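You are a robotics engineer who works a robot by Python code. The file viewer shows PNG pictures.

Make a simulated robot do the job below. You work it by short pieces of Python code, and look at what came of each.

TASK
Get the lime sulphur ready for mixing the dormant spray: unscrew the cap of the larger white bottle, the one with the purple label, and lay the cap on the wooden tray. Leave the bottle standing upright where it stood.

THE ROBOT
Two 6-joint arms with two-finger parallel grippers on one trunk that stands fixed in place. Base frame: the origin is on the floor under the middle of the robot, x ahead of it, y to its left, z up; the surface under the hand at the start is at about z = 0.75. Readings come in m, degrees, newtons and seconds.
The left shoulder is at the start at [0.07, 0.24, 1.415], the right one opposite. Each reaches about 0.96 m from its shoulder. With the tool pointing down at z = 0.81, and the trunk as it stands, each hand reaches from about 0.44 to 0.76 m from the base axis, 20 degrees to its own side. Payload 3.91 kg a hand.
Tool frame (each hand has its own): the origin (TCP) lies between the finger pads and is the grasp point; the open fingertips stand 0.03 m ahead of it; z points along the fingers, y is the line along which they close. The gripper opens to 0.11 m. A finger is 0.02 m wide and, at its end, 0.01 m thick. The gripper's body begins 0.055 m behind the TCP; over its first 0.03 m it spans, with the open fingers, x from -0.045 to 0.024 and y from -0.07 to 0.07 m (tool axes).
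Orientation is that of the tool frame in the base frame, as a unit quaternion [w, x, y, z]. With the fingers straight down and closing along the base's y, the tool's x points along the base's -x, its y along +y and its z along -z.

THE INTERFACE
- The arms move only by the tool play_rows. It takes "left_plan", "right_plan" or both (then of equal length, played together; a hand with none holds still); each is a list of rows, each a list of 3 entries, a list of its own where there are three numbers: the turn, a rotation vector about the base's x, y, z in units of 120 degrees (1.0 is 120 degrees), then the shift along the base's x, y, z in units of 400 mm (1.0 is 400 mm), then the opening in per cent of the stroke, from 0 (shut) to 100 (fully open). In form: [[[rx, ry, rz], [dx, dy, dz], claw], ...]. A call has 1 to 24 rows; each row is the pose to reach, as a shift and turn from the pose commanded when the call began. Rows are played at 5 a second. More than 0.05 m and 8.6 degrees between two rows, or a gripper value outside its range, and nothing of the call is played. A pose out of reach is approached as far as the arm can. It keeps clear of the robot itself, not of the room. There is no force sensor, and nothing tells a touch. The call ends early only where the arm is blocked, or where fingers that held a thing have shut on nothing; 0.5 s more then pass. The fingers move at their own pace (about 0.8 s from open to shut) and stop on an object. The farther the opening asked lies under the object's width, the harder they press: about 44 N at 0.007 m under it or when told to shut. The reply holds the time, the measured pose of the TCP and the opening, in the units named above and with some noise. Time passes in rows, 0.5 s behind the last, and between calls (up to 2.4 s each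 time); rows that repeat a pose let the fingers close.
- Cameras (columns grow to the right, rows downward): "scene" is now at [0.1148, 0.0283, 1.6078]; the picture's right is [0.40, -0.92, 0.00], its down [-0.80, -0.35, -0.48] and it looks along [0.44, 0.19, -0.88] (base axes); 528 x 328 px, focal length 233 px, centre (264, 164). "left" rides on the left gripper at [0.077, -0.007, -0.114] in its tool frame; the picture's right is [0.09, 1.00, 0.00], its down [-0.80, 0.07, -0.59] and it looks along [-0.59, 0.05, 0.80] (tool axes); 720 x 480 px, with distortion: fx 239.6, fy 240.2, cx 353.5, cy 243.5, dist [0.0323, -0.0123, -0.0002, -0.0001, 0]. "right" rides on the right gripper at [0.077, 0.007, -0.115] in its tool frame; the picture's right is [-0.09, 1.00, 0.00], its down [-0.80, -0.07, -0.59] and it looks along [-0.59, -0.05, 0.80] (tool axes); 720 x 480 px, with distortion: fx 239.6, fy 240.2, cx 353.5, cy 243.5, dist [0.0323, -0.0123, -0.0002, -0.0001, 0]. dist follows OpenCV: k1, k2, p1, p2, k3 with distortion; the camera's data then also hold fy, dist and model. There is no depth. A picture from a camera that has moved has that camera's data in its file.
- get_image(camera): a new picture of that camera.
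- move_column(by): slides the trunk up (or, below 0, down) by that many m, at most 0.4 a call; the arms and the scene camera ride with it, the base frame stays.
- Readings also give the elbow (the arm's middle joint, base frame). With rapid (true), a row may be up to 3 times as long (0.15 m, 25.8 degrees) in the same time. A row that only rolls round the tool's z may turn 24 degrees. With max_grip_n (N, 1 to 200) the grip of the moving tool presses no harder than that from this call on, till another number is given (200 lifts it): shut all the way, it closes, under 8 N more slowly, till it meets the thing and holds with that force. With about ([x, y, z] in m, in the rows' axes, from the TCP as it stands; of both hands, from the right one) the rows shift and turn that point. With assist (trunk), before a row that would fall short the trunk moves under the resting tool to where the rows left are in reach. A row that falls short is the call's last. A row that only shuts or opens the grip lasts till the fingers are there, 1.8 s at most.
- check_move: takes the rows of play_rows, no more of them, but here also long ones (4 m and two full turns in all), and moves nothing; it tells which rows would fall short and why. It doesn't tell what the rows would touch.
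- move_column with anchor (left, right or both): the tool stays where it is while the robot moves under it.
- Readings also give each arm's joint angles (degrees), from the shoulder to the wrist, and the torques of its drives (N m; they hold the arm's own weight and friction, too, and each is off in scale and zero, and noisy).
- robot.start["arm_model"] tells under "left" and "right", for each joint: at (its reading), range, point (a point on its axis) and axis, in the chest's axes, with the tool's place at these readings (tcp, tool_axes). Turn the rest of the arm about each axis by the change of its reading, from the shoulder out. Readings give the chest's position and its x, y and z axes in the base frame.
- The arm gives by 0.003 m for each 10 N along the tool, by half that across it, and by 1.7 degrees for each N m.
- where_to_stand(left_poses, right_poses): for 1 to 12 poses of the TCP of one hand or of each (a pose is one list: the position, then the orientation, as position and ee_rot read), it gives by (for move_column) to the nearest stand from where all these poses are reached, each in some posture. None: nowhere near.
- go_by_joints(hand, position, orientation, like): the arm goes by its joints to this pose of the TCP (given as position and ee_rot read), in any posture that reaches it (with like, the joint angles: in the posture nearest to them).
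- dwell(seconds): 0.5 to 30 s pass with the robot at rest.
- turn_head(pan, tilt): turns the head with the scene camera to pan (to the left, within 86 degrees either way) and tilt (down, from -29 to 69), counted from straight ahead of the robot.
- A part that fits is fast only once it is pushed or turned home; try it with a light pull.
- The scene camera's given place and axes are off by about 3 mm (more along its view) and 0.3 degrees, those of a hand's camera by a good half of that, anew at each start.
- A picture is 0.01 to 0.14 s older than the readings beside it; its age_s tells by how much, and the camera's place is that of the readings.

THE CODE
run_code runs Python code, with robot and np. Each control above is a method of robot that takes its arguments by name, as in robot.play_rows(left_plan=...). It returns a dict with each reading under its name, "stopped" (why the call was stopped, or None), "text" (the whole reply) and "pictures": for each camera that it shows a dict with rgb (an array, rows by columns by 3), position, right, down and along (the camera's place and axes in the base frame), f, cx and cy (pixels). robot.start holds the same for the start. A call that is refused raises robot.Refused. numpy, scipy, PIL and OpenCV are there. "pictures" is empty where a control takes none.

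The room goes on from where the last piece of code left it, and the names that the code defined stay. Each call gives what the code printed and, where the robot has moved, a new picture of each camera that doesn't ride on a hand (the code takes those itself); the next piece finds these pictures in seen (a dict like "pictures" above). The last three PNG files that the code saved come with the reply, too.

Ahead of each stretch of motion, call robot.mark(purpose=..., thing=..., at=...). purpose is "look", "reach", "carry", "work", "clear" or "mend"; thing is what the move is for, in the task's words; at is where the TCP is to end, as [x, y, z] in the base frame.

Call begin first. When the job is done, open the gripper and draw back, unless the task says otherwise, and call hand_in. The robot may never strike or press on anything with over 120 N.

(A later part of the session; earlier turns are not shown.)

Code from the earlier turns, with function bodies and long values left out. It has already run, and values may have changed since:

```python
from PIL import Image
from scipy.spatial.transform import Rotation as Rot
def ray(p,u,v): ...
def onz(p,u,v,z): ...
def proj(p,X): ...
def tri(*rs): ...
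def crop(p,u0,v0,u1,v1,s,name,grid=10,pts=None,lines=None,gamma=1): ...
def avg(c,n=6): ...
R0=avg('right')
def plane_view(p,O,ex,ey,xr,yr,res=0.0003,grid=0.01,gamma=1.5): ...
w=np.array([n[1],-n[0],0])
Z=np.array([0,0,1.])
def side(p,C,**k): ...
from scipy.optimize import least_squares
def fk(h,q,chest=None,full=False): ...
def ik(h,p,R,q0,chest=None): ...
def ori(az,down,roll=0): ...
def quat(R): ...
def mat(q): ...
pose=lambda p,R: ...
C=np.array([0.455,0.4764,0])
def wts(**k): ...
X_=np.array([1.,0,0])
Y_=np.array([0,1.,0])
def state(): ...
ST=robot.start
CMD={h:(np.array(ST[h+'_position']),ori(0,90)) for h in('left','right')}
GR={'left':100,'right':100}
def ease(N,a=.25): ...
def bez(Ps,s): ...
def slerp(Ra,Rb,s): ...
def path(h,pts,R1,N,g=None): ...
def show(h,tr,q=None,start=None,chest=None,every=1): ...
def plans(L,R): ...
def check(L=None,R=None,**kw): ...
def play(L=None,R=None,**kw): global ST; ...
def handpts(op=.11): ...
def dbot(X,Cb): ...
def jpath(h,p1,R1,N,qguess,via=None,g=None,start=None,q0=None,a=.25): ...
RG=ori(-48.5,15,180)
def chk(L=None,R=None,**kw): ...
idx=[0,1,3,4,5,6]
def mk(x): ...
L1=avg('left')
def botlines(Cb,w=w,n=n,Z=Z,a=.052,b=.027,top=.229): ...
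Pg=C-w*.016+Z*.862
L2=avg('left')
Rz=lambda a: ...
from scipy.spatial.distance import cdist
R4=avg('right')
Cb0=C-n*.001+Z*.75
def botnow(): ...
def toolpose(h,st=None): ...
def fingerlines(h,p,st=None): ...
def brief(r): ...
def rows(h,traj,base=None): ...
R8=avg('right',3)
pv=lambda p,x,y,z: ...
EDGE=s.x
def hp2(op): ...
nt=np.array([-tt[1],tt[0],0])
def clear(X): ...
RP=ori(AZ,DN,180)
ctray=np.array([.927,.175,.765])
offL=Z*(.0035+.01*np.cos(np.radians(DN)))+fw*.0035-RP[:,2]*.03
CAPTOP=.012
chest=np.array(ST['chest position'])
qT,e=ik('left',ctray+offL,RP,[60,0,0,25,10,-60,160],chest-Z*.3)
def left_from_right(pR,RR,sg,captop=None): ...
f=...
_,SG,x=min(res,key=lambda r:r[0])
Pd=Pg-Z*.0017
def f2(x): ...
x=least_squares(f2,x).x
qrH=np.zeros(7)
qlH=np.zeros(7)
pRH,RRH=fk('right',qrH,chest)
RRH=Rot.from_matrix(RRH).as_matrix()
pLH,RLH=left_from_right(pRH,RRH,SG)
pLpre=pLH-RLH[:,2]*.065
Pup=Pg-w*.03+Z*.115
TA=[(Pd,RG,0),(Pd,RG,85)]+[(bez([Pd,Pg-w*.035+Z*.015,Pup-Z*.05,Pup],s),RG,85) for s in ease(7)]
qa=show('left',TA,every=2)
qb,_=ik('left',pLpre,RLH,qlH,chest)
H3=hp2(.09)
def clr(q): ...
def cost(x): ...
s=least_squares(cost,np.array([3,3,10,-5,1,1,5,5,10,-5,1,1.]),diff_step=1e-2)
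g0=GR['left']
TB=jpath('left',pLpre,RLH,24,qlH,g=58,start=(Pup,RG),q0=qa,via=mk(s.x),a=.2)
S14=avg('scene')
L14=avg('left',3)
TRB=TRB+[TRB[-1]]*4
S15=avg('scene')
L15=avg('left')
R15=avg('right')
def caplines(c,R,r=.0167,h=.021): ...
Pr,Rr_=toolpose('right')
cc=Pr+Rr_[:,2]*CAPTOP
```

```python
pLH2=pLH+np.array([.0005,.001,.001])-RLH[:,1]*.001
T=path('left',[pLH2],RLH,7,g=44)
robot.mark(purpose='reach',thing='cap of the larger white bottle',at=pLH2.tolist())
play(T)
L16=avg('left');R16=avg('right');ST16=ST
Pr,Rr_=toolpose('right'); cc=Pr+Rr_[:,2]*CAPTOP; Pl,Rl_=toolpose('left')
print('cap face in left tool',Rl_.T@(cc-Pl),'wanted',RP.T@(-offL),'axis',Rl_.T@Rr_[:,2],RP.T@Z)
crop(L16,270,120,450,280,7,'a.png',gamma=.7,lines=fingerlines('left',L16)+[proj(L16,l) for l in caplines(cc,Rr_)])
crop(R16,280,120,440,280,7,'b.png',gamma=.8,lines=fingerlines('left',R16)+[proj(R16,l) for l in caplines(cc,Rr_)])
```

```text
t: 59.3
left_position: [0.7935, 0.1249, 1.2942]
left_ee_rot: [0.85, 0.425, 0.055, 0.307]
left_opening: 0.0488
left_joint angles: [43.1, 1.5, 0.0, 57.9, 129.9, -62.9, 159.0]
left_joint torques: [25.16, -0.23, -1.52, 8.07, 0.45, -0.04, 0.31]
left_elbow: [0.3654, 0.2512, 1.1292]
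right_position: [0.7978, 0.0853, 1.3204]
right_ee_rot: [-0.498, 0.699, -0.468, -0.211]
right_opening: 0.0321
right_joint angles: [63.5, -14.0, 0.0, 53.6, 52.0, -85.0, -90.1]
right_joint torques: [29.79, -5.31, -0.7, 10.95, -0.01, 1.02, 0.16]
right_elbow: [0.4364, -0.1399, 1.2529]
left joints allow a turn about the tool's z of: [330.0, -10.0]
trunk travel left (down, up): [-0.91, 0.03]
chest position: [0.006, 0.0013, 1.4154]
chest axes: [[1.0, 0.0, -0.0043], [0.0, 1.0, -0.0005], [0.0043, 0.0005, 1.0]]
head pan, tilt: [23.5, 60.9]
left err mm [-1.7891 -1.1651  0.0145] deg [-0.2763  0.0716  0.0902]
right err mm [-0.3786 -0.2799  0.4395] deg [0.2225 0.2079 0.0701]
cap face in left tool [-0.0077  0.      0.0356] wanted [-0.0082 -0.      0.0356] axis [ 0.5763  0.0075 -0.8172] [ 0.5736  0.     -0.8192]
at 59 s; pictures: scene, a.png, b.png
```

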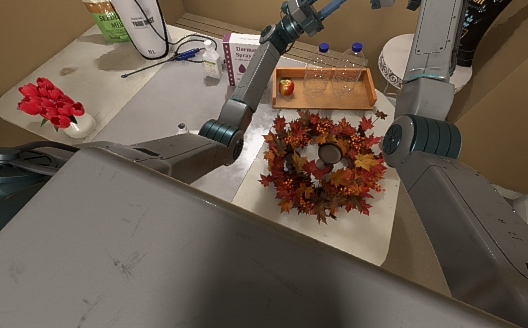

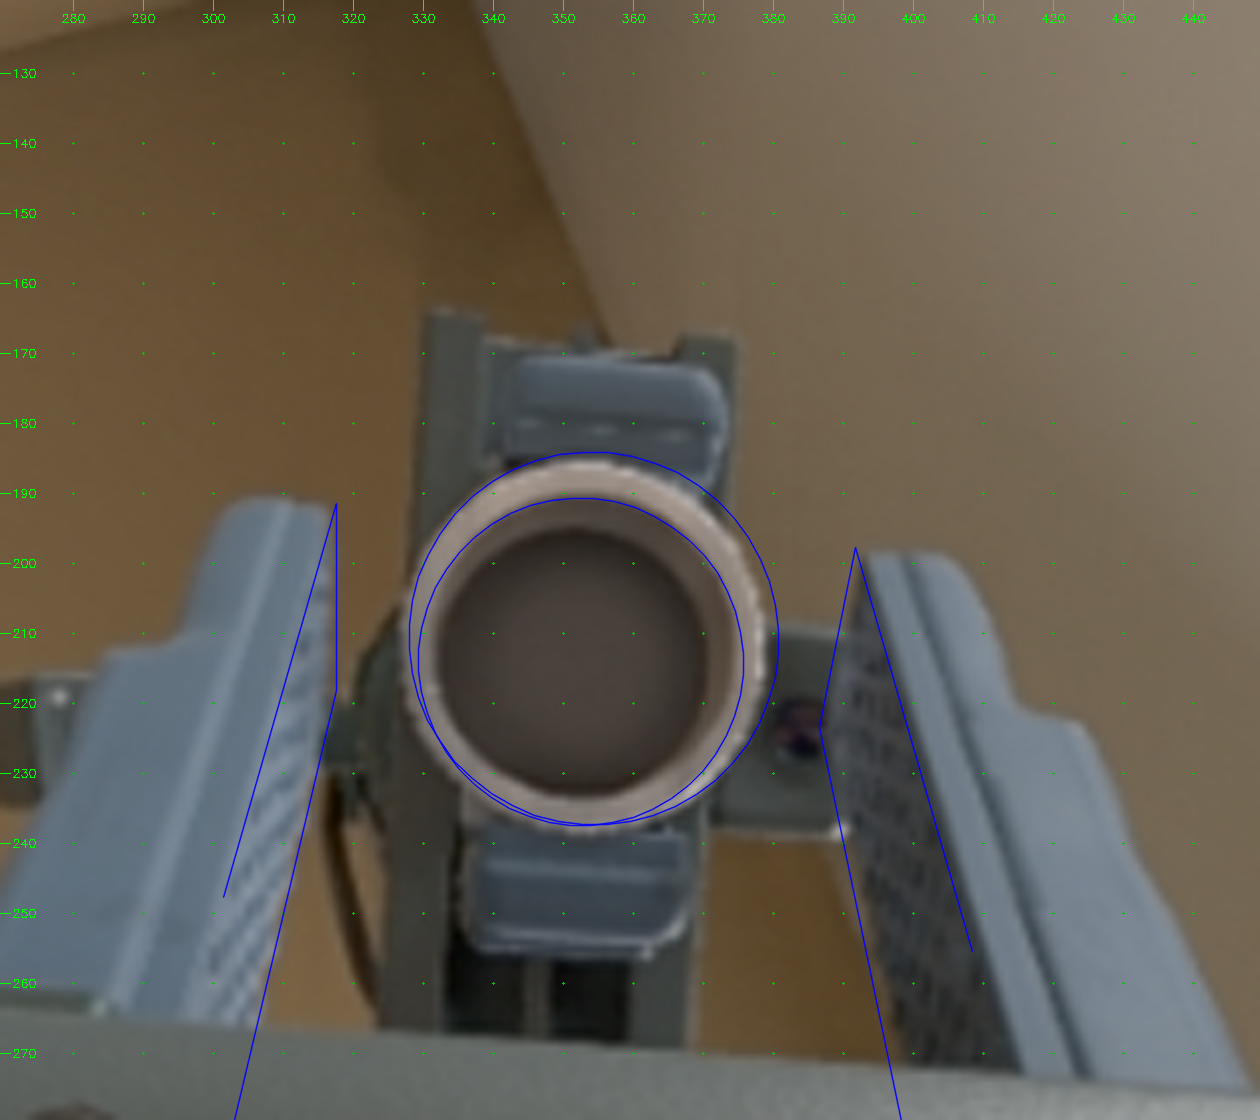

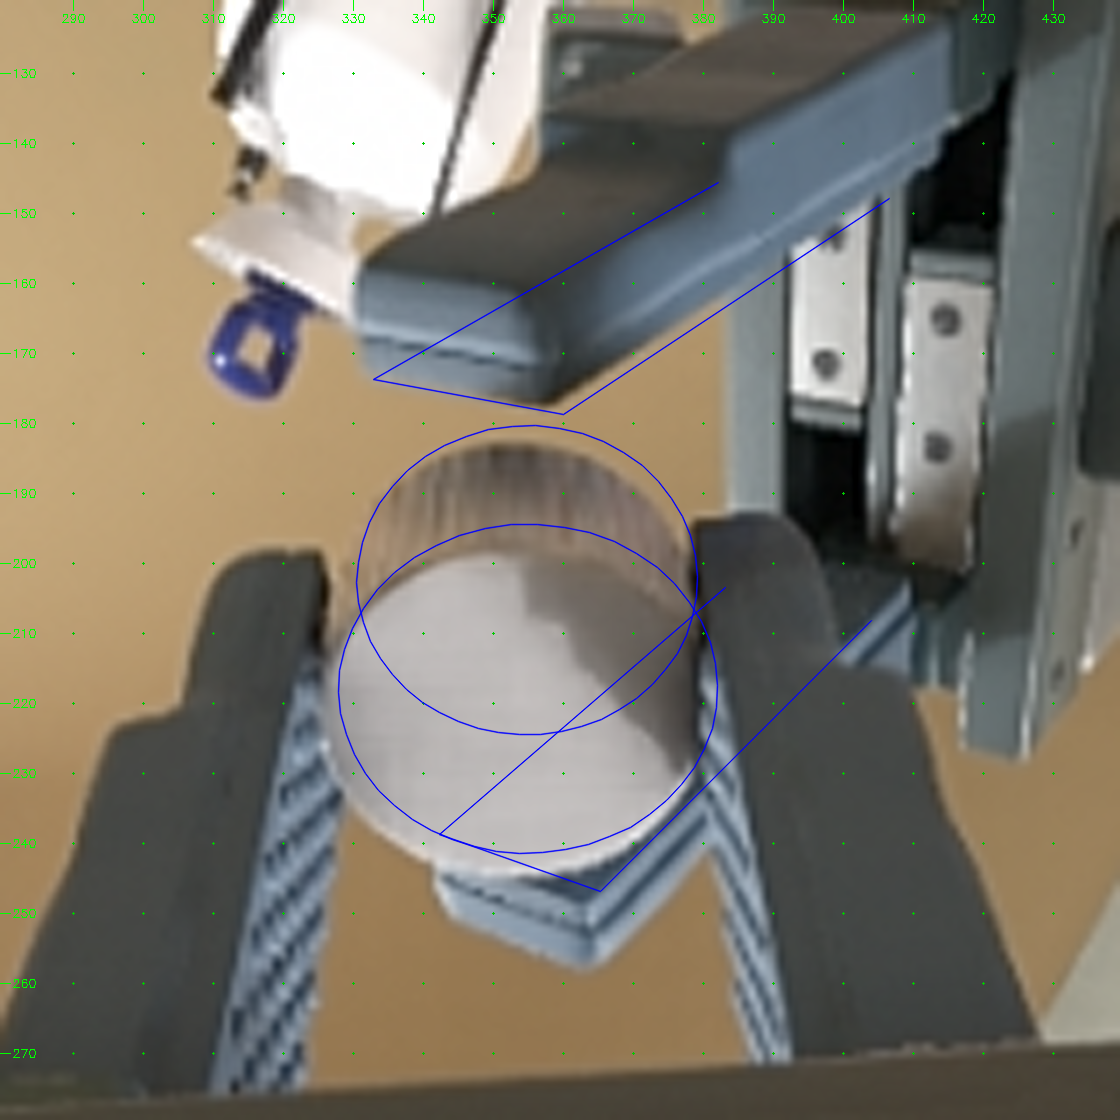

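```python
play([(pLH2,RLH,0)])
L17=avg('left',3);R17=avg('right',3);ST17=ST
Pr,Rr_=toolpose('right'); cc=Pr+Rr_[:,2]*CAPTOP; Pl,Rl_=toolpose('left'); print('cap face in left tool',Rl_.T@(cc-Pl))
crop(R17,280,120,440,280,6,'b.png',gamma=.8)
assert .029<ST['left_opening']<.035
chest=np.array(ST['chest position'])
pk,Rk=fk('right',[64,4,0,52,52,-88,-90],chest); Rk=Rot.from_matrix(Rk).as_matrix()
T=[(pRH,RRH,60)]+[(bez([pRH,pRH-RRH[:,2]*.09,pk],s),slerp(RRH,Rk,s*s),60+40*s*s) for s in ease(11,.3)]
show('right',T,every=2); t=chk(None,T); print(t)
cl=[round(float(cdist(hp2(.033)@RLH.T+pLH2,hp2(b[2]*.0011)@b[1].T+b[0]).min()),3) for b in T]; print(cl)
assert t.startswith('every') and min(cl)>.005
robot.mark(purpose='clear',thing='cap of the larger white bottle',at=pk.tolist())
play(None,T)
L18=avg('left');R18=avg('right',3);ST18=ST
Image.fromarray(np.hstack([L17['rgb'][130:290,270:440],L18['rgb'][130:290,270:440]])).resize((1530,720),Image.BICUBIC).save('a.png')
Pl,Rl_=toolpose('left'); Rcap=Rl_@RP.T
uv=proj(R18,Pl)[0].astype(int)
crop(R18,uv[0]-60,max(0,uv[1]-50),uv[0]+60,uv[1]+50,9,'c.png',gamma=.8,lines=[proj(R18,l) for l in caplines(Pl-Rcap@offL,Rcap)])
```

```text
t: 60.5
left_position: [0.7935, 0.1247, 1.2947]
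left_ee_rot: [0.848, 0.429, 0.055, 0.306]
left_opening: 0.0325
left_joint angles: [43.0, 1.5, 0.0, 58.2, 129.2, -62.7, 159.4]
left_joint torques: [25.88, 0.28, -1.26, 8.86, 0.86, -0.25, 0.31]
left_elbow: [0.3654, 0.2512, 1.1292]
right_position: [0.7975, 0.0855, 1.3207]
right_ee_rot: [-0.498, 0.699, -0.468, -0.212]
right_opening: 0.0321
right_joint angles: [63.5, -14.0, 0.0, 53.6, 52.1, -85.0, -90.1]
right_joint torques: [28.82, -2.09, -0.89, 10.11, -0.46, 1.12, 0.01]
right_elbow: [0.4364, -0.1399, 1.2529]
left joints allow a turn about the tool's z of: [330.0, -10.0]
trunk travel left (down, up): [-0.91, 0.03]
chest position: [0.006, 0.0014, 1.4154]
chest axes: [[1.0, 0.0, -0.0043], [0.0, 1.0, -0.0006], [0.0043, 0.0006, 1.0]]
head pan, tilt: [23.5, 60.9]
left err mm [-1.7891 -1.3651  0.5145] deg [0.2046 0.2733 0.0388]
right err mm [-0.6786 -0.0799  0.7395] deg [0.2761 0.2881 0.1271]
cap face in left tool [-0.0077  0.0005  0.0351]
0 [0.798 0.086 1.32 ] d0.000 a0.0 [ 64. -14.  52.  52. -84. -91.] g60 
2 [0.796 0.068 1.327] d0.014 a0.2 [ 63. -13.  54.  53. -86. -90.] g60 
4 [0.796 0.026 1.333] d0.023 a1.0 [ 63.  -9.  58.  54. -89. -88.] g64 
6 [ 0.806 -0.025  1.329] d0.027 a1.9 [ 63.  -5.  59.  55. -90. -87.] g72 
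8 [ 0.823 -0.084  1.314] d0.033 a2.8 [ 63.  -0.  57.  54. -90. -88.] g85 
10 [ 0.843 -0.135  1.294] d0.025 a2.4 [ 64.   3.  53.  52. -88. -90.] g98 
11 [ 0.847 -0.143  1.29 ] d0.009 a0.9 [ 64.   4.  52.  52. -88. -90.] g100 
every row is in reach
[0.017, 0.02, 0.027, 0.038, 0.054, 0.072, 0.092, 0.115, 0.142, 0.17, 0.192, 0.2]
t: 64.8
left_position: [0.7934, 0.1234, 1.2952]
left_ee_rot: [0.848, 0.428, 0.055, 0.306]
left_opening: 0.0325
left_joint angles: [43.0, 1.6, 0.0, 58.3, 129.3, -62.7, 159.4]
left_joint torques: [24.61, -0.21, -1.31, 8.19, 0.49, -0.07, 0.31]
left_elbow: [0.3654, 0.2512, 1.1292]
right_position: [0.8462, -0.143, 1.2921]
right_ee_rot: [-0.453, 0.671, -0.574, -0.125]
right_opening: 0.1099
right_joint angles: [63.8, 4.1, 0.0, 54.0, 52.1, -88.9, -89.0]
right_joint torques: [32.56, -1.3, -1.23, 10.96, -0.18, 1.09, 0.17]
right_elbow: [0.445, -0.2701, 1.2528]
right joints allow a turn about the tool's z of: [260.0, -80.0]
trunk travel left (down, up): [-0.91, 0.03]
chest position: [0.0057, 0.0001, 1.4158]
chest axes: [[1.0, 0.0, -0.0043], [0.0, 1.0, 0.0], [0.0043, 0.0, 1.0]]
head pan, tilt: [23.5, 60.9]
left err mm [-1.8891 -2.6651  1.0145] deg [0.1073 0.2383 0.0449]
right err mm [-0.6625 -0.0007  1.6779] deg [-0.0356 -0.1908  0.0508]
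at 65 s; pictures: scene, b.png, a.png, c.png
```

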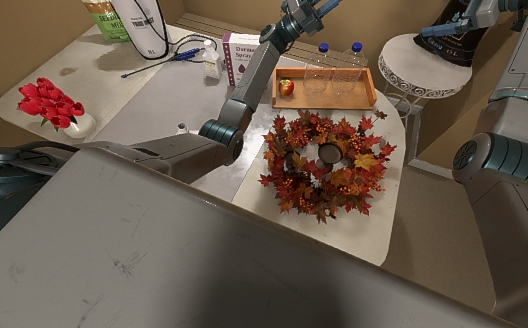

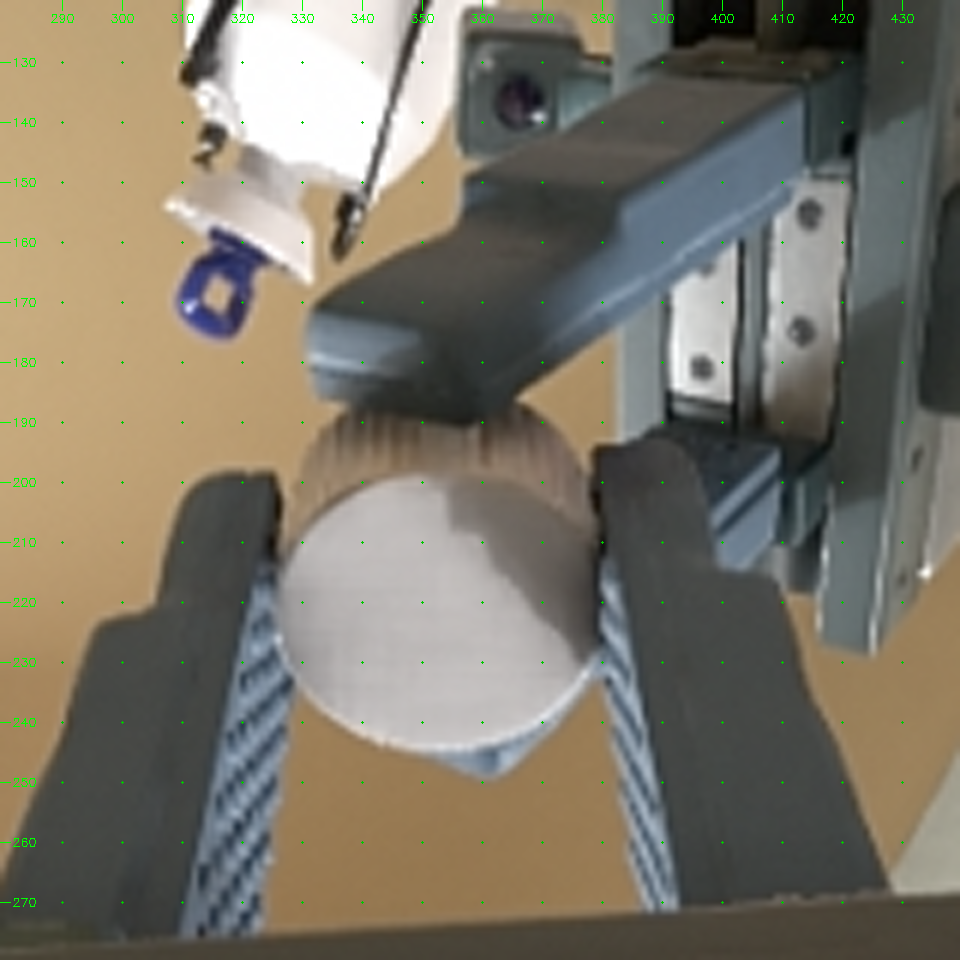

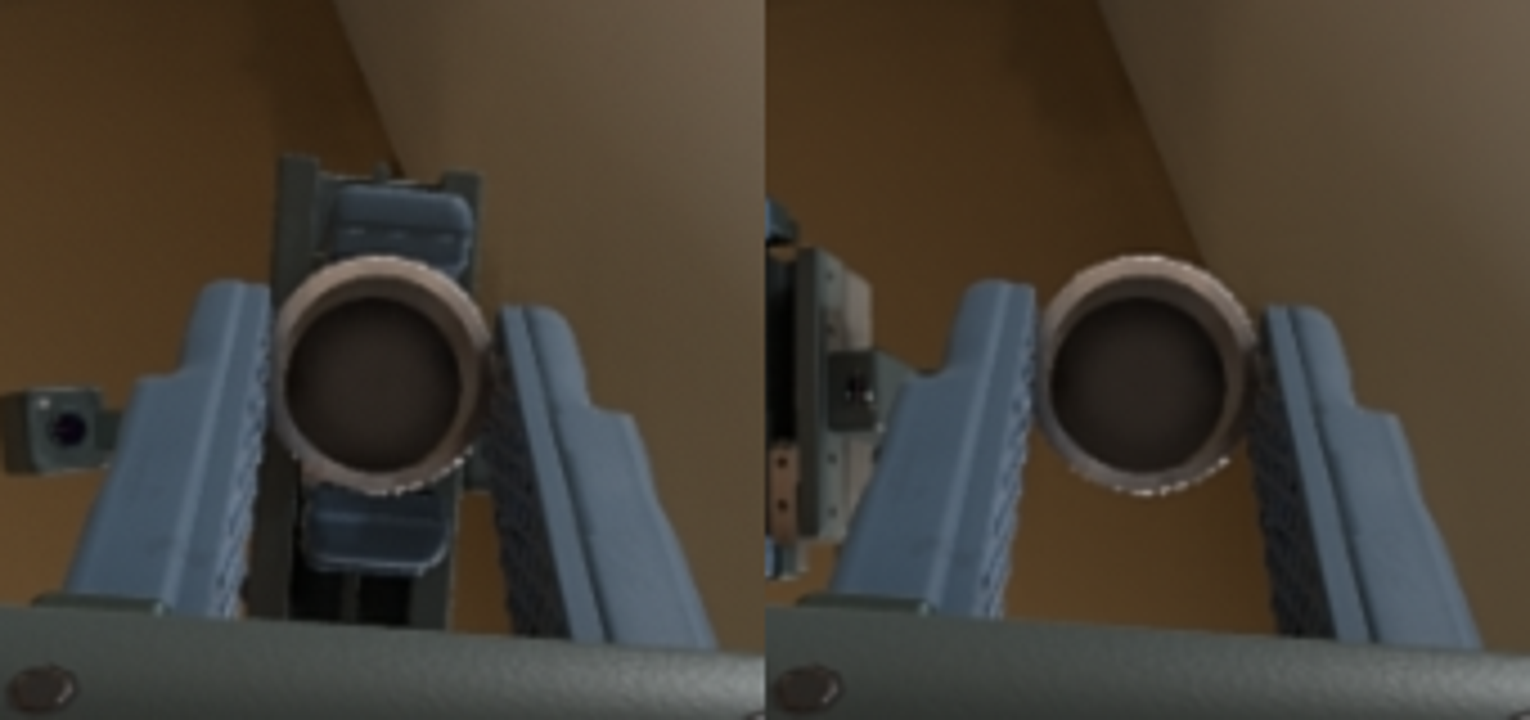

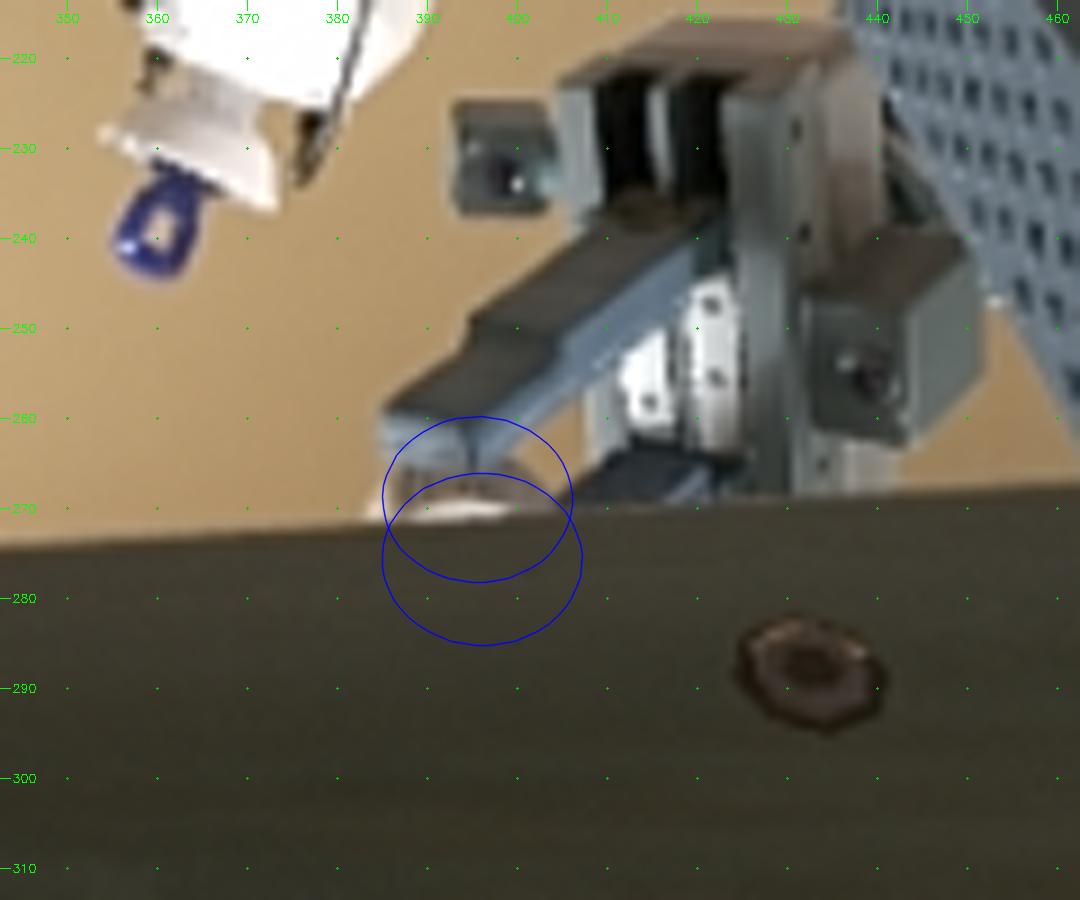

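```python
chest=np.array(ST['chest position'])
Pplace=ctray+offL
Pab=Pplace-RP[:,2]*.05+Z*.025
T=jpath('left',Pab+Z*.3,RP,20,qT,a=.2)
qe=show('left',T,every=2); check(T)
Pr,Rr_=toolpose('right'); XR=hp2(.11)@Rr_.T+Pr
print([round(float(cdist(hp2(.033)@R.T+p,XR).min()),3) for p,R,g in T])
print('lowest left on way',min((hp2(.033)@R.T+p)[:,2].min() for p,R,g in T))
print('right lowest after',XR[XR[:,2].argmin()]-Z*.3, 'joints',fk('right',ST['right_joint angles'],chest-Z*.3,True)[2][[3,5]])
print('left joints after',fk('left',qe,chest-Z*.3,True)[2][[3,5]],'final',fk('left',qT,chest-Z*.3,True)[2][[3,5]])
print(clear(hp2(.033)@RP.T+Pab),clear(hp2(.044)@RP.T+Pplace))
print('high leaves',tri(ray(R0,818/2,458/2),ray(R4,925/2,165/2)),tri(ray(R0,862/2,385/2),ray(R4,835/2,205/2)),tri(ray(R0,697/2,348/2),ray(R4,928/2,316/2)))
```

```text
0 [0.796 0.123 1.293] d0.003 a1.3 [ 44.   2.  55. 129. -64. 158.] g0 
2 [0.802 0.103 1.281] d0.014 a5.7 [ 45.   1.  55. 119. -65. 159.] g0 
4 [0.811 0.082 1.26 ] d0.015 a6.9 [ 47.   1.  54. 105. -66. 159.] g0 
6 [0.822 0.071 1.236] d0.014 a6.9 [ 49.   1.  53.  91. -67. 160.] g0 
8 [0.834 0.069 1.212] d0.014 a6.9 [ 51.   0.  53.  77. -69. 161.] g0 
10 [0.846 0.078 1.19 ] d0.014 a6.9 [ 52.  -0.  52.  62. -70. 162.] g0 
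12 [0.859 0.097 1.172] d0.015 a6.9 [ 54.  -1.  51.  48. -71. 162.] g0 
14 [0.87  0.124 1.162] d0.016 a6.9 [ 56.  -1.  50.  34. -72. 163.] g0 
16 [0.88  0.158 1.16 ] d0.018 a6.7 [ 58.  -1.  50.  20. -74. 164.] g0 
18 [0.886 0.184 1.164] d0.011 a3.8 [ 59.  -2.  49.  10. -75. 164.] g0 
19 [0.886 0.187 1.165] d0.004 a1.3 [ 59.  -2.  49.   9. -75. 164.] g0 
every row is in reach
[0.197, 0.188, 0.177, 0.167, 0.161, 0.154, 0.146, 0.143, 0.145, 0.152, 0.163, 0.178, 0.194, 0.211, 0.217, 0.225, 0.235, 0.244, 0.251, 0.253]
lowest left on way 1.1236638653891
right lowest after [ 0.8007 -0.1224  0.9374] joints [[ 0.4479 -0.2709  0.9548]
 [ 0.7747 -0.2875  1.1062]]
left joints after [[0.4345 0.2266 0.9254]
 [0.7822 0.2193 1.0204]] final [[0.45   0.221  0.9589]
 [0.8103 0.2071 0.956 ]]
[0.0434 0.0507 0.0555 0.0766] [0.0193 0.0234 0.0175 0.0401]
high leaves (array([ 0.8812, -0.1609,  0.8723]), [0.0018718492414151991, 0.0018718492414152696]) (array([ 0.8301, -0.121 ,  0.843 ]), [0.0005237255670283826, 0.0005237255670283285]) (array([ 0.788 , -0.2565,  0.8441]), [0.0029913935675680296, 0.0029913935675679923])
at 65 s; pictures: scene
```

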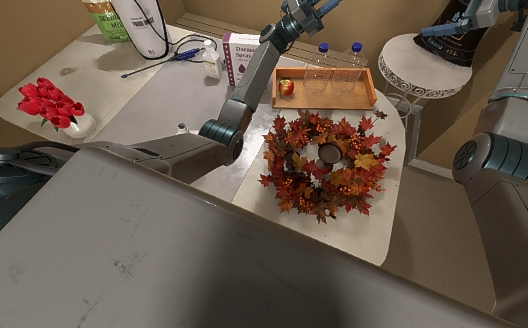

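```python
robot.mark(purpose='carry',thing='cap of the larger white bottle',at=Pplace.tolist())
play(T)
L19=avg('left',4);R19=avg('right',4);ST19=ST
r=robot.move_column(by=-.3); ST=r; print(r['text'])
dzc=ST['chest position'][2]-ST19['chest position'][2]; print(dzc,r['stopped'])
for h in CMD: CMD[h]=(CMD[h][0]+Z*dzc,CMD[h][1]); print(h,np.array(ST[h+'_position'])-CMD[h][0])
L20=avg('left');R20=avg('right');S20=avg('scene');ST20=ST
edge=np.array([[EDGE[0]+(.2-y)*EDGE[1],y,EDGE[2]] for y in np.linspace(-.1,.29,30)])
t_=np.linspace(0,2*np.pi,49); circ=lambda c,r:np.array(c)+np.stack([np.cos(t_)*r,np.sin(t_)*r,0*t_],1)
OV=[edge,circ(ctray,.0167),circ([1.005,.146,.785],.05)]
crop(L20,0,0,720,480,2,'a.png',grid=50,lines=[proj(L20,l) for l in OV])
crop(R20,0,0,720,480,2,'b.png',grid=50,lines=[proj(R20,l) for l in OV])
crop(S20,0,0,528,328,3,'c.png',grid=50)
```

```text
t: 69.7
left_position: [0.8857, 0.1854, 1.1652]
left_ee_rot: [0.046, 0.943, -0.143, 0.298]
left_opening: 0.0325
left_joint angles: [58.7, -1.9, 0.0, 51.5, 8.3, -76.1, 164.5]
left_joint torques: [28.94, 0.34, -1.1, 8.68, 0.07, 0.52, 0.24]
left_elbow: [0.4293, 0.2247, 1.2202]
right_position: [0.8463, -0.1431, 1.2922]
right_ee_rot: [-0.452, 0.671, -0.574, -0.126]
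right_opening: 0.1099
right_joint angles: [63.8, 4.1, 0.0, 54.1, 52.1, -88.9, -89.0]
right_joint torques: [30.78, -0.11, -1.16, 10.71, -0.08, 1.04, 0.19]
right_elbow: [0.447, -0.269, 1.2517]
left joints allow a turn about the tool's z of: [330.0, 0.0]
trunk travel left (down, up): [-0.91, 0.03]
chest position: [0.0061, -0.0001, 1.4158]
chest axes: [[1.0, 0.0, -0.0046], [0.0, 1.0, 0.0002], [0.0046, -0.0002, 1.0]]
head pan, tilt: [23.5, 60.9]
left err mm [-0.766  -1.9925  0.4321] deg [-0.1094 -0.058  -0.2733]
right err mm [-0.5625 -0.1007  1.7779] deg [-0.0465 -0.0482  0.1171]
t: 74.1
left_position: [0.8842, 0.1863, 0.8674]
left_ee_rot: [0.046, 0.943, -0.143, 0.298]
left_opening: 0.0325
left_joint angles: [58.8, -1.8, 0.0, 51.3, 8.5, -76.0, 164.4]
left_joint torques: [28.35, 0.08, -1.46, 7.99, 0.01, 0.69, 0.29]
left_elbow: [0.4321, 0.2273, 0.9194]
right_position: [0.8441, -0.1429, 0.9942]
right_ee_rot: [-0.452, 0.671, -0.574, -0.125]
right_opening: 0.1099
right_joint angles: [63.9, 4.0, 0.0, 53.8, 52.1, -88.7, -89.1]
right_joint torques: [30.68, -0.65, -0.66, 10.47, -0.15, 1.11, 0.19]
right_elbow: [0.4448, -0.2703, 0.9543]
trunk travel left (down, up): [-0.61, 0.33]
chest position: [0.0056, 0.0001, 1.1161]
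chest axes: [[1.0, 0.0, -0.0043], [0.0, 1.0, 0.0002], [0.0043, -0.0002, 1.0]]
head pan, tilt: [23.5, 60.9]
-0.29969999999999986 None
left [-0.0023 -0.0011  0.0023]
right [-0.0028  0.0001  0.0035]
at 74 s; pictures: scene, a.png, b.png, c.png
```

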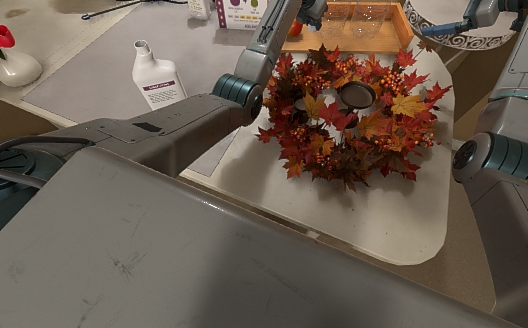

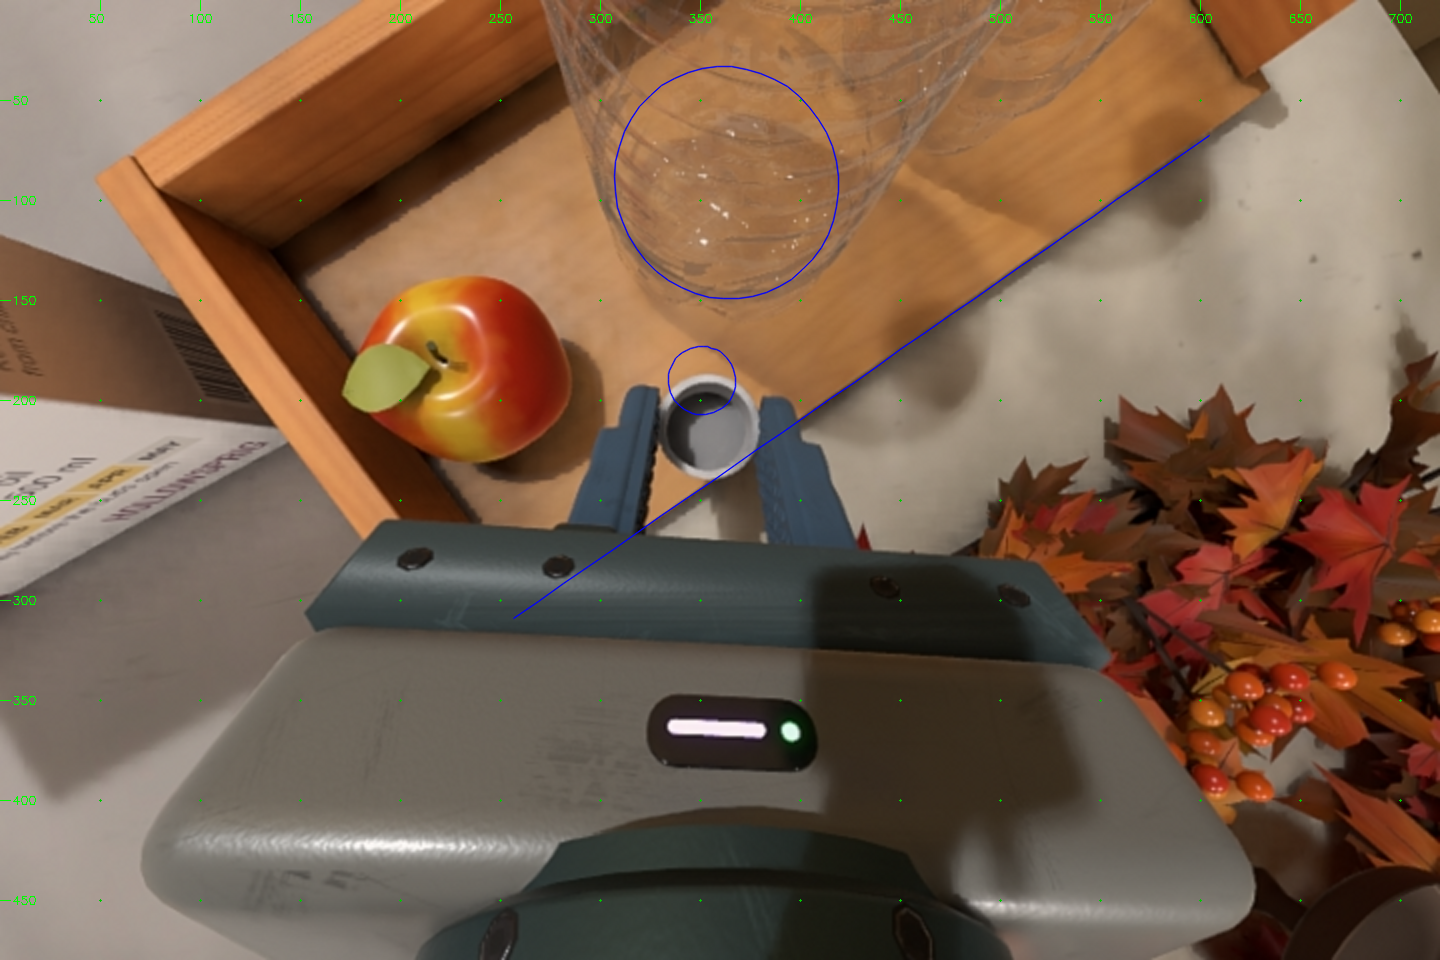

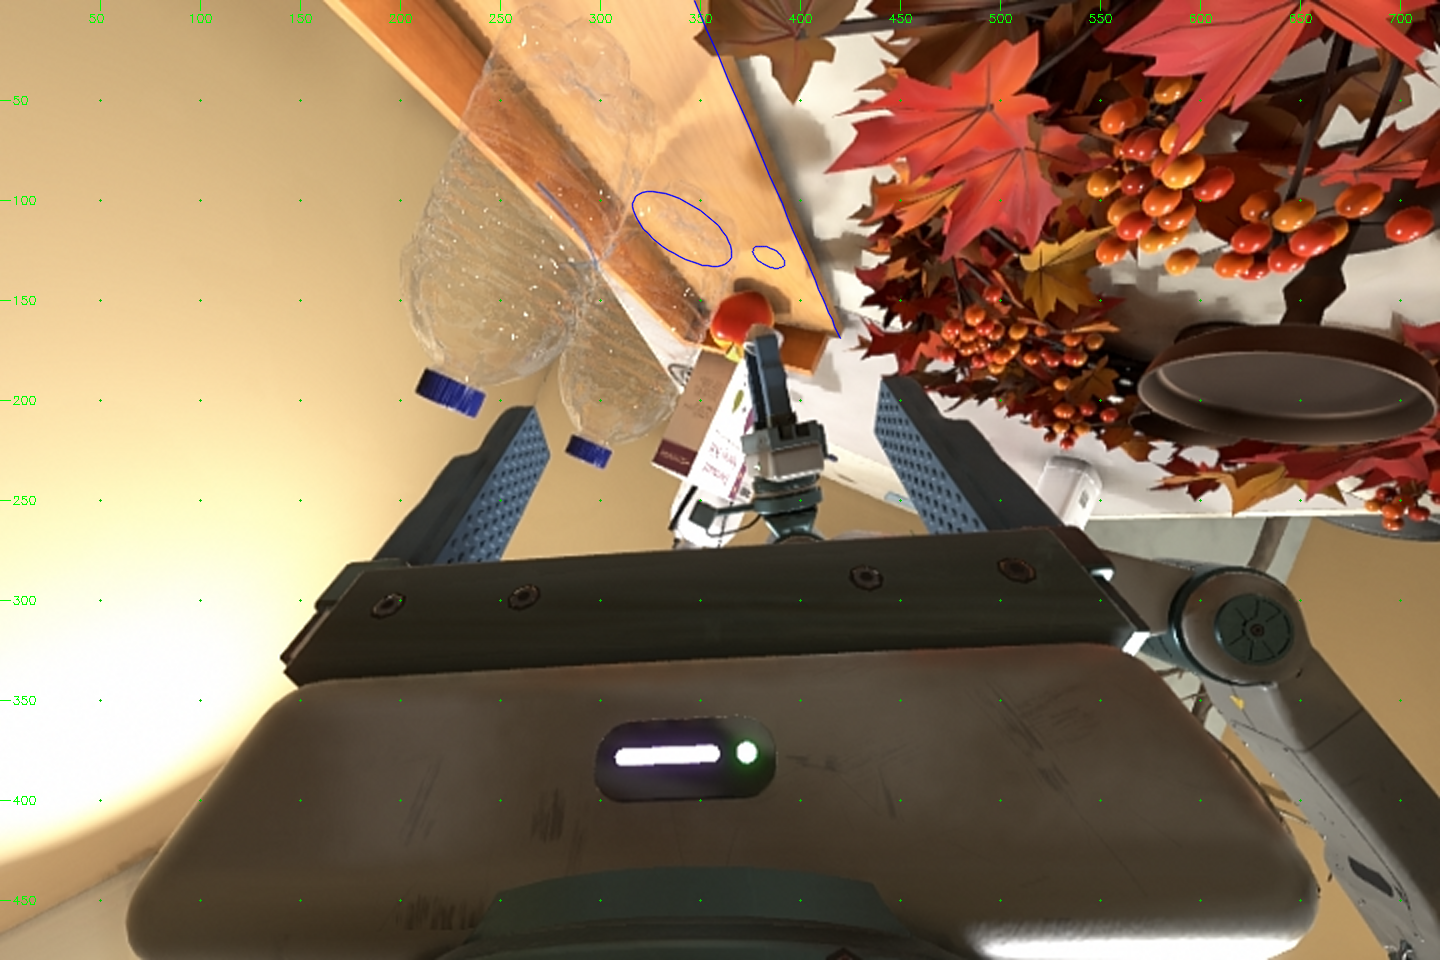

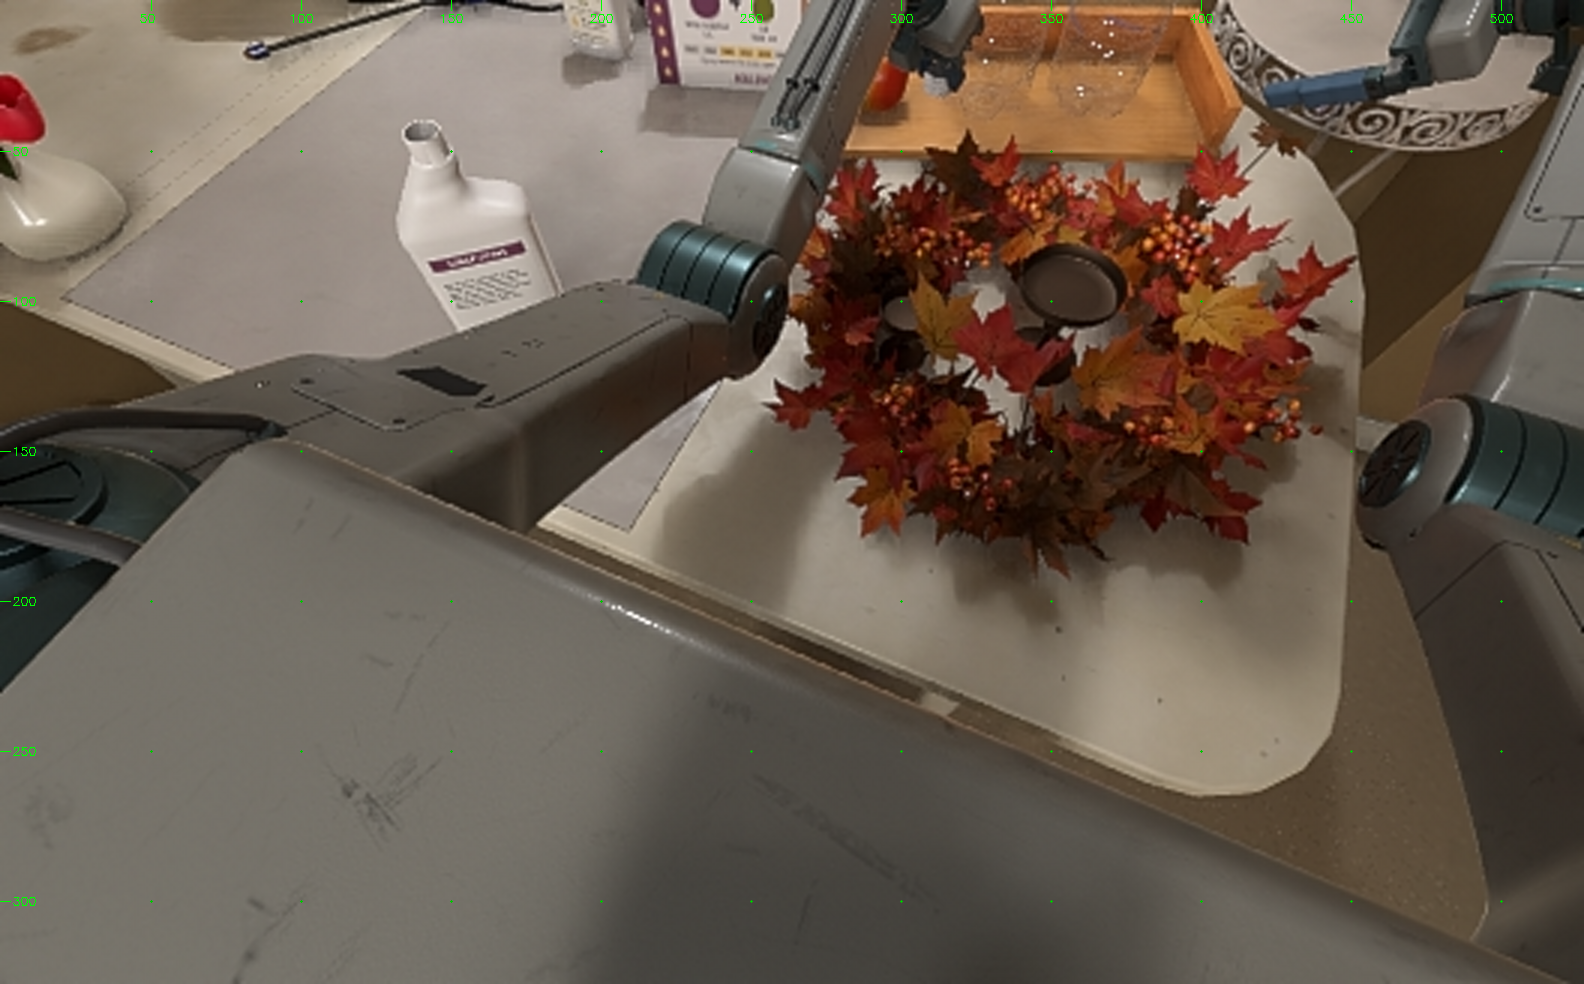

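```python
ims=[plane_view(p,[0,0,.765],-Y_,X_,(-.32,-.1),(.82,1.04),res=.00045,grid=.02,gamma=1.2) for p in (L20,L19,R20,R0,R8,L14)]
Image.fromarray(np.vstack([np.hstack(ims[:3]),np.hstack(ims[3:])])).save('a.png')
for p in (L20,L19,R20,R0,R8,L14): print(p['position'])
# board thickness at the front left corner, seen from the side
Image.fromarray(np.hstack([plane_view(p,[.835,.293,0],-nt,Z,(-.07,.04),(.72,.84),res=.00022,grid=.01,gamma=.6) for p in (L1,L2,L14)])).save('b.png')
```

```text
[0.8831 0.1945 1.0032]
[0.8834 0.193  1.3042]
[ 0.8246 -0.2785  1.0014]
[ 0.6483 -0.2338  1.2162]
[ 0.841  -0.0369  1.2831]
[0.3674 0.5829 1.082 ]
at 74 s; pictures: a.png, b.png
```

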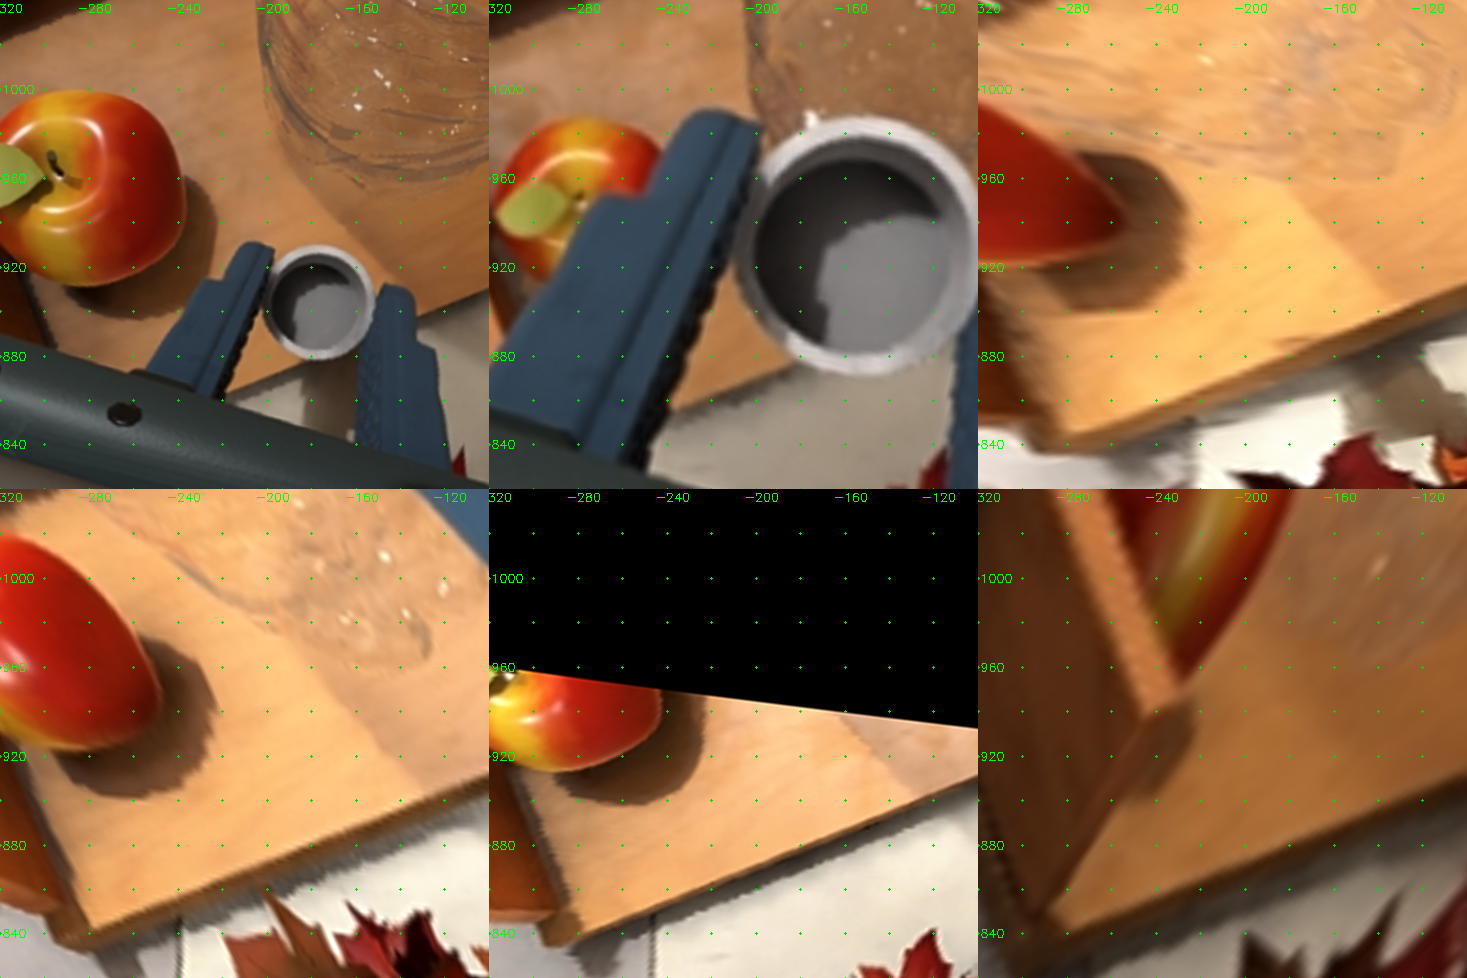

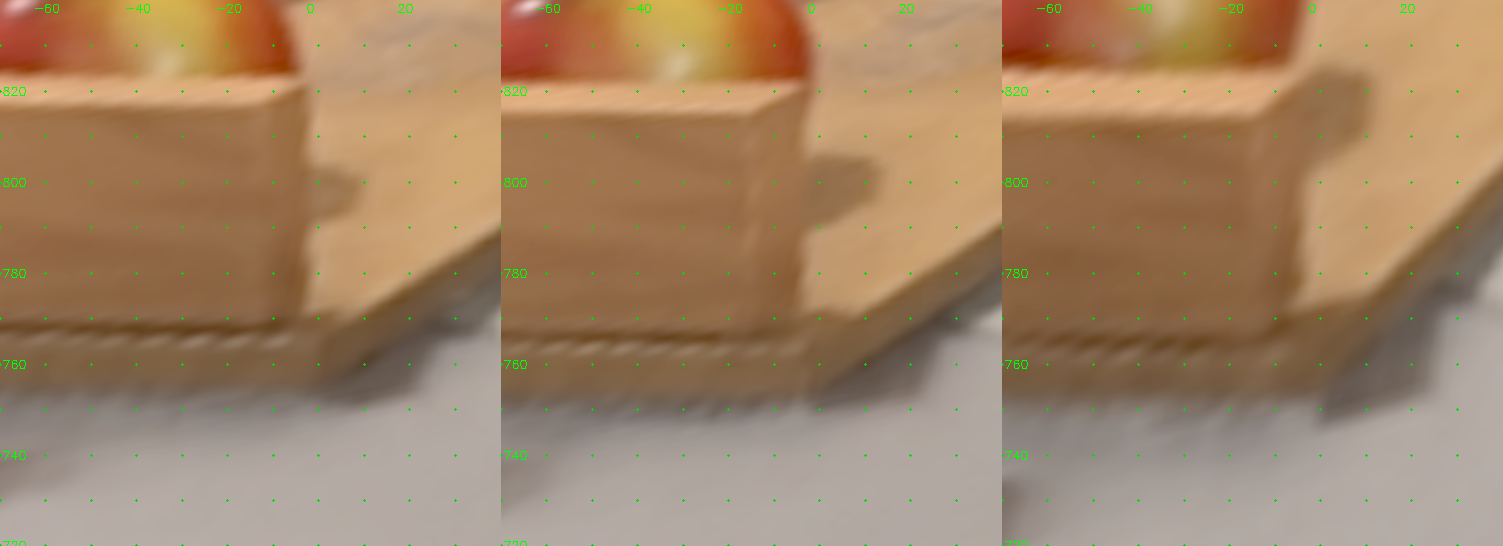

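```python
Pp=Pplace+np.array([.0005,.003,-.003])
p0=CMD['left'][0]
T=[(bez([p0,Pp+Z*.03,Pp],s),RP,0) for s in(.06,.18,.33,.48,.62,.74,.84,.91,.96,1)]
show('left',T,every=3); t=chk(T); print(t); assert t.startswith('every')
print(np.min([clear(hp2(.033)@RP.T+p) for p,_,_ in T],0))
robot.mark(purpose='carry',thing='cap of the larger white bottle',at=Pp.tolist())
play(T)
L21=avg('left');R21=avg('right');ST21=ST
Pl,Rl_=toolpose('left'); print('cap face',Pl+Rl_@np.array([-.0077,0,.0354]))
crop(L21,150,60,500,290,4,'a.png',grid=50)
Image.fromarray(R21['rgb'][100:200,335:445][::-1,::-1]).resize((1100,1000),Image.BICUBIC).save('b.png')
```

```text
0 [0.89  0.187 0.86 ] d0.006 a0.0 [ 60.  -2.  47.   9. -73. 164.] g0 
3 [0.907 0.183 0.83 ] d0.012 a0.0 [ 62.  -2.  37.   9. -66. 163.] g0 
6 [0.914 0.182 0.806] d0.006 a0.0 [ 64.  -2.  30.   9. -60. 162.] g0 
9 [0.914 0.182 0.796] d0.002 a0.0 [ 64.  -2.  28.   9. -58. 162.] g0 
every row is in reach
[0.0217 0.0223 0.0158 0.0364]
t: 76.6
left_position: [0.9135, 0.1826, 0.8026]
left_ee_rot: [0.045, 0.942, -0.143, 0.301]
left_opening: 0.0325
left_joint angles: [63.2, -2.0, 0.0, 31.8, 9.3, -60.6, 162.1]
left_joint torques: [23.29, 0.02, -1.36, 4.19, -0.09, -0.22, 0.28]
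left_elbow: [0.4468, 0.2261, 0.9501]
right_position: [0.8444, -0.1419, 0.9924]
right_ee_rot: [-0.452, 0.671, -0.574, -0.125]
right_opening: 0.1099
right_joint angles: [63.9, 4.0, 0.0, 53.6, 52.1, -88.6, -89.3]
right_joint torques: [31.62, -0.65, -0.62, 10.01, -0.13, 1.01, 0.04]
right_elbow: [0.4448, -0.2703, 0.9543]
left joints allow a turn about the tool's z of: [330.0, -10.0]
trunk travel left (down, up): [-0.61, 0.33]
chest position: [0.0041, -0.0011, 1.1169]
chest axes: [[1.0, 0.0, -0.003], [0.0, 1.0, 0.0004], [0.003, -0.0004, 1.0]]
head pan, tilt: [23.5, 60.9]
left err mm [-0.8917  0.5924  6.7897] deg [-0.0549 -0.4324 -0.2401]
right err mm [-2.4625  1.0993  1.6779] deg [-0.1124 -0.125   0.0653]
cap face [0.9271 0.1784 0.7693]
at 77 s; pictures: scene, a.png, b.png
```

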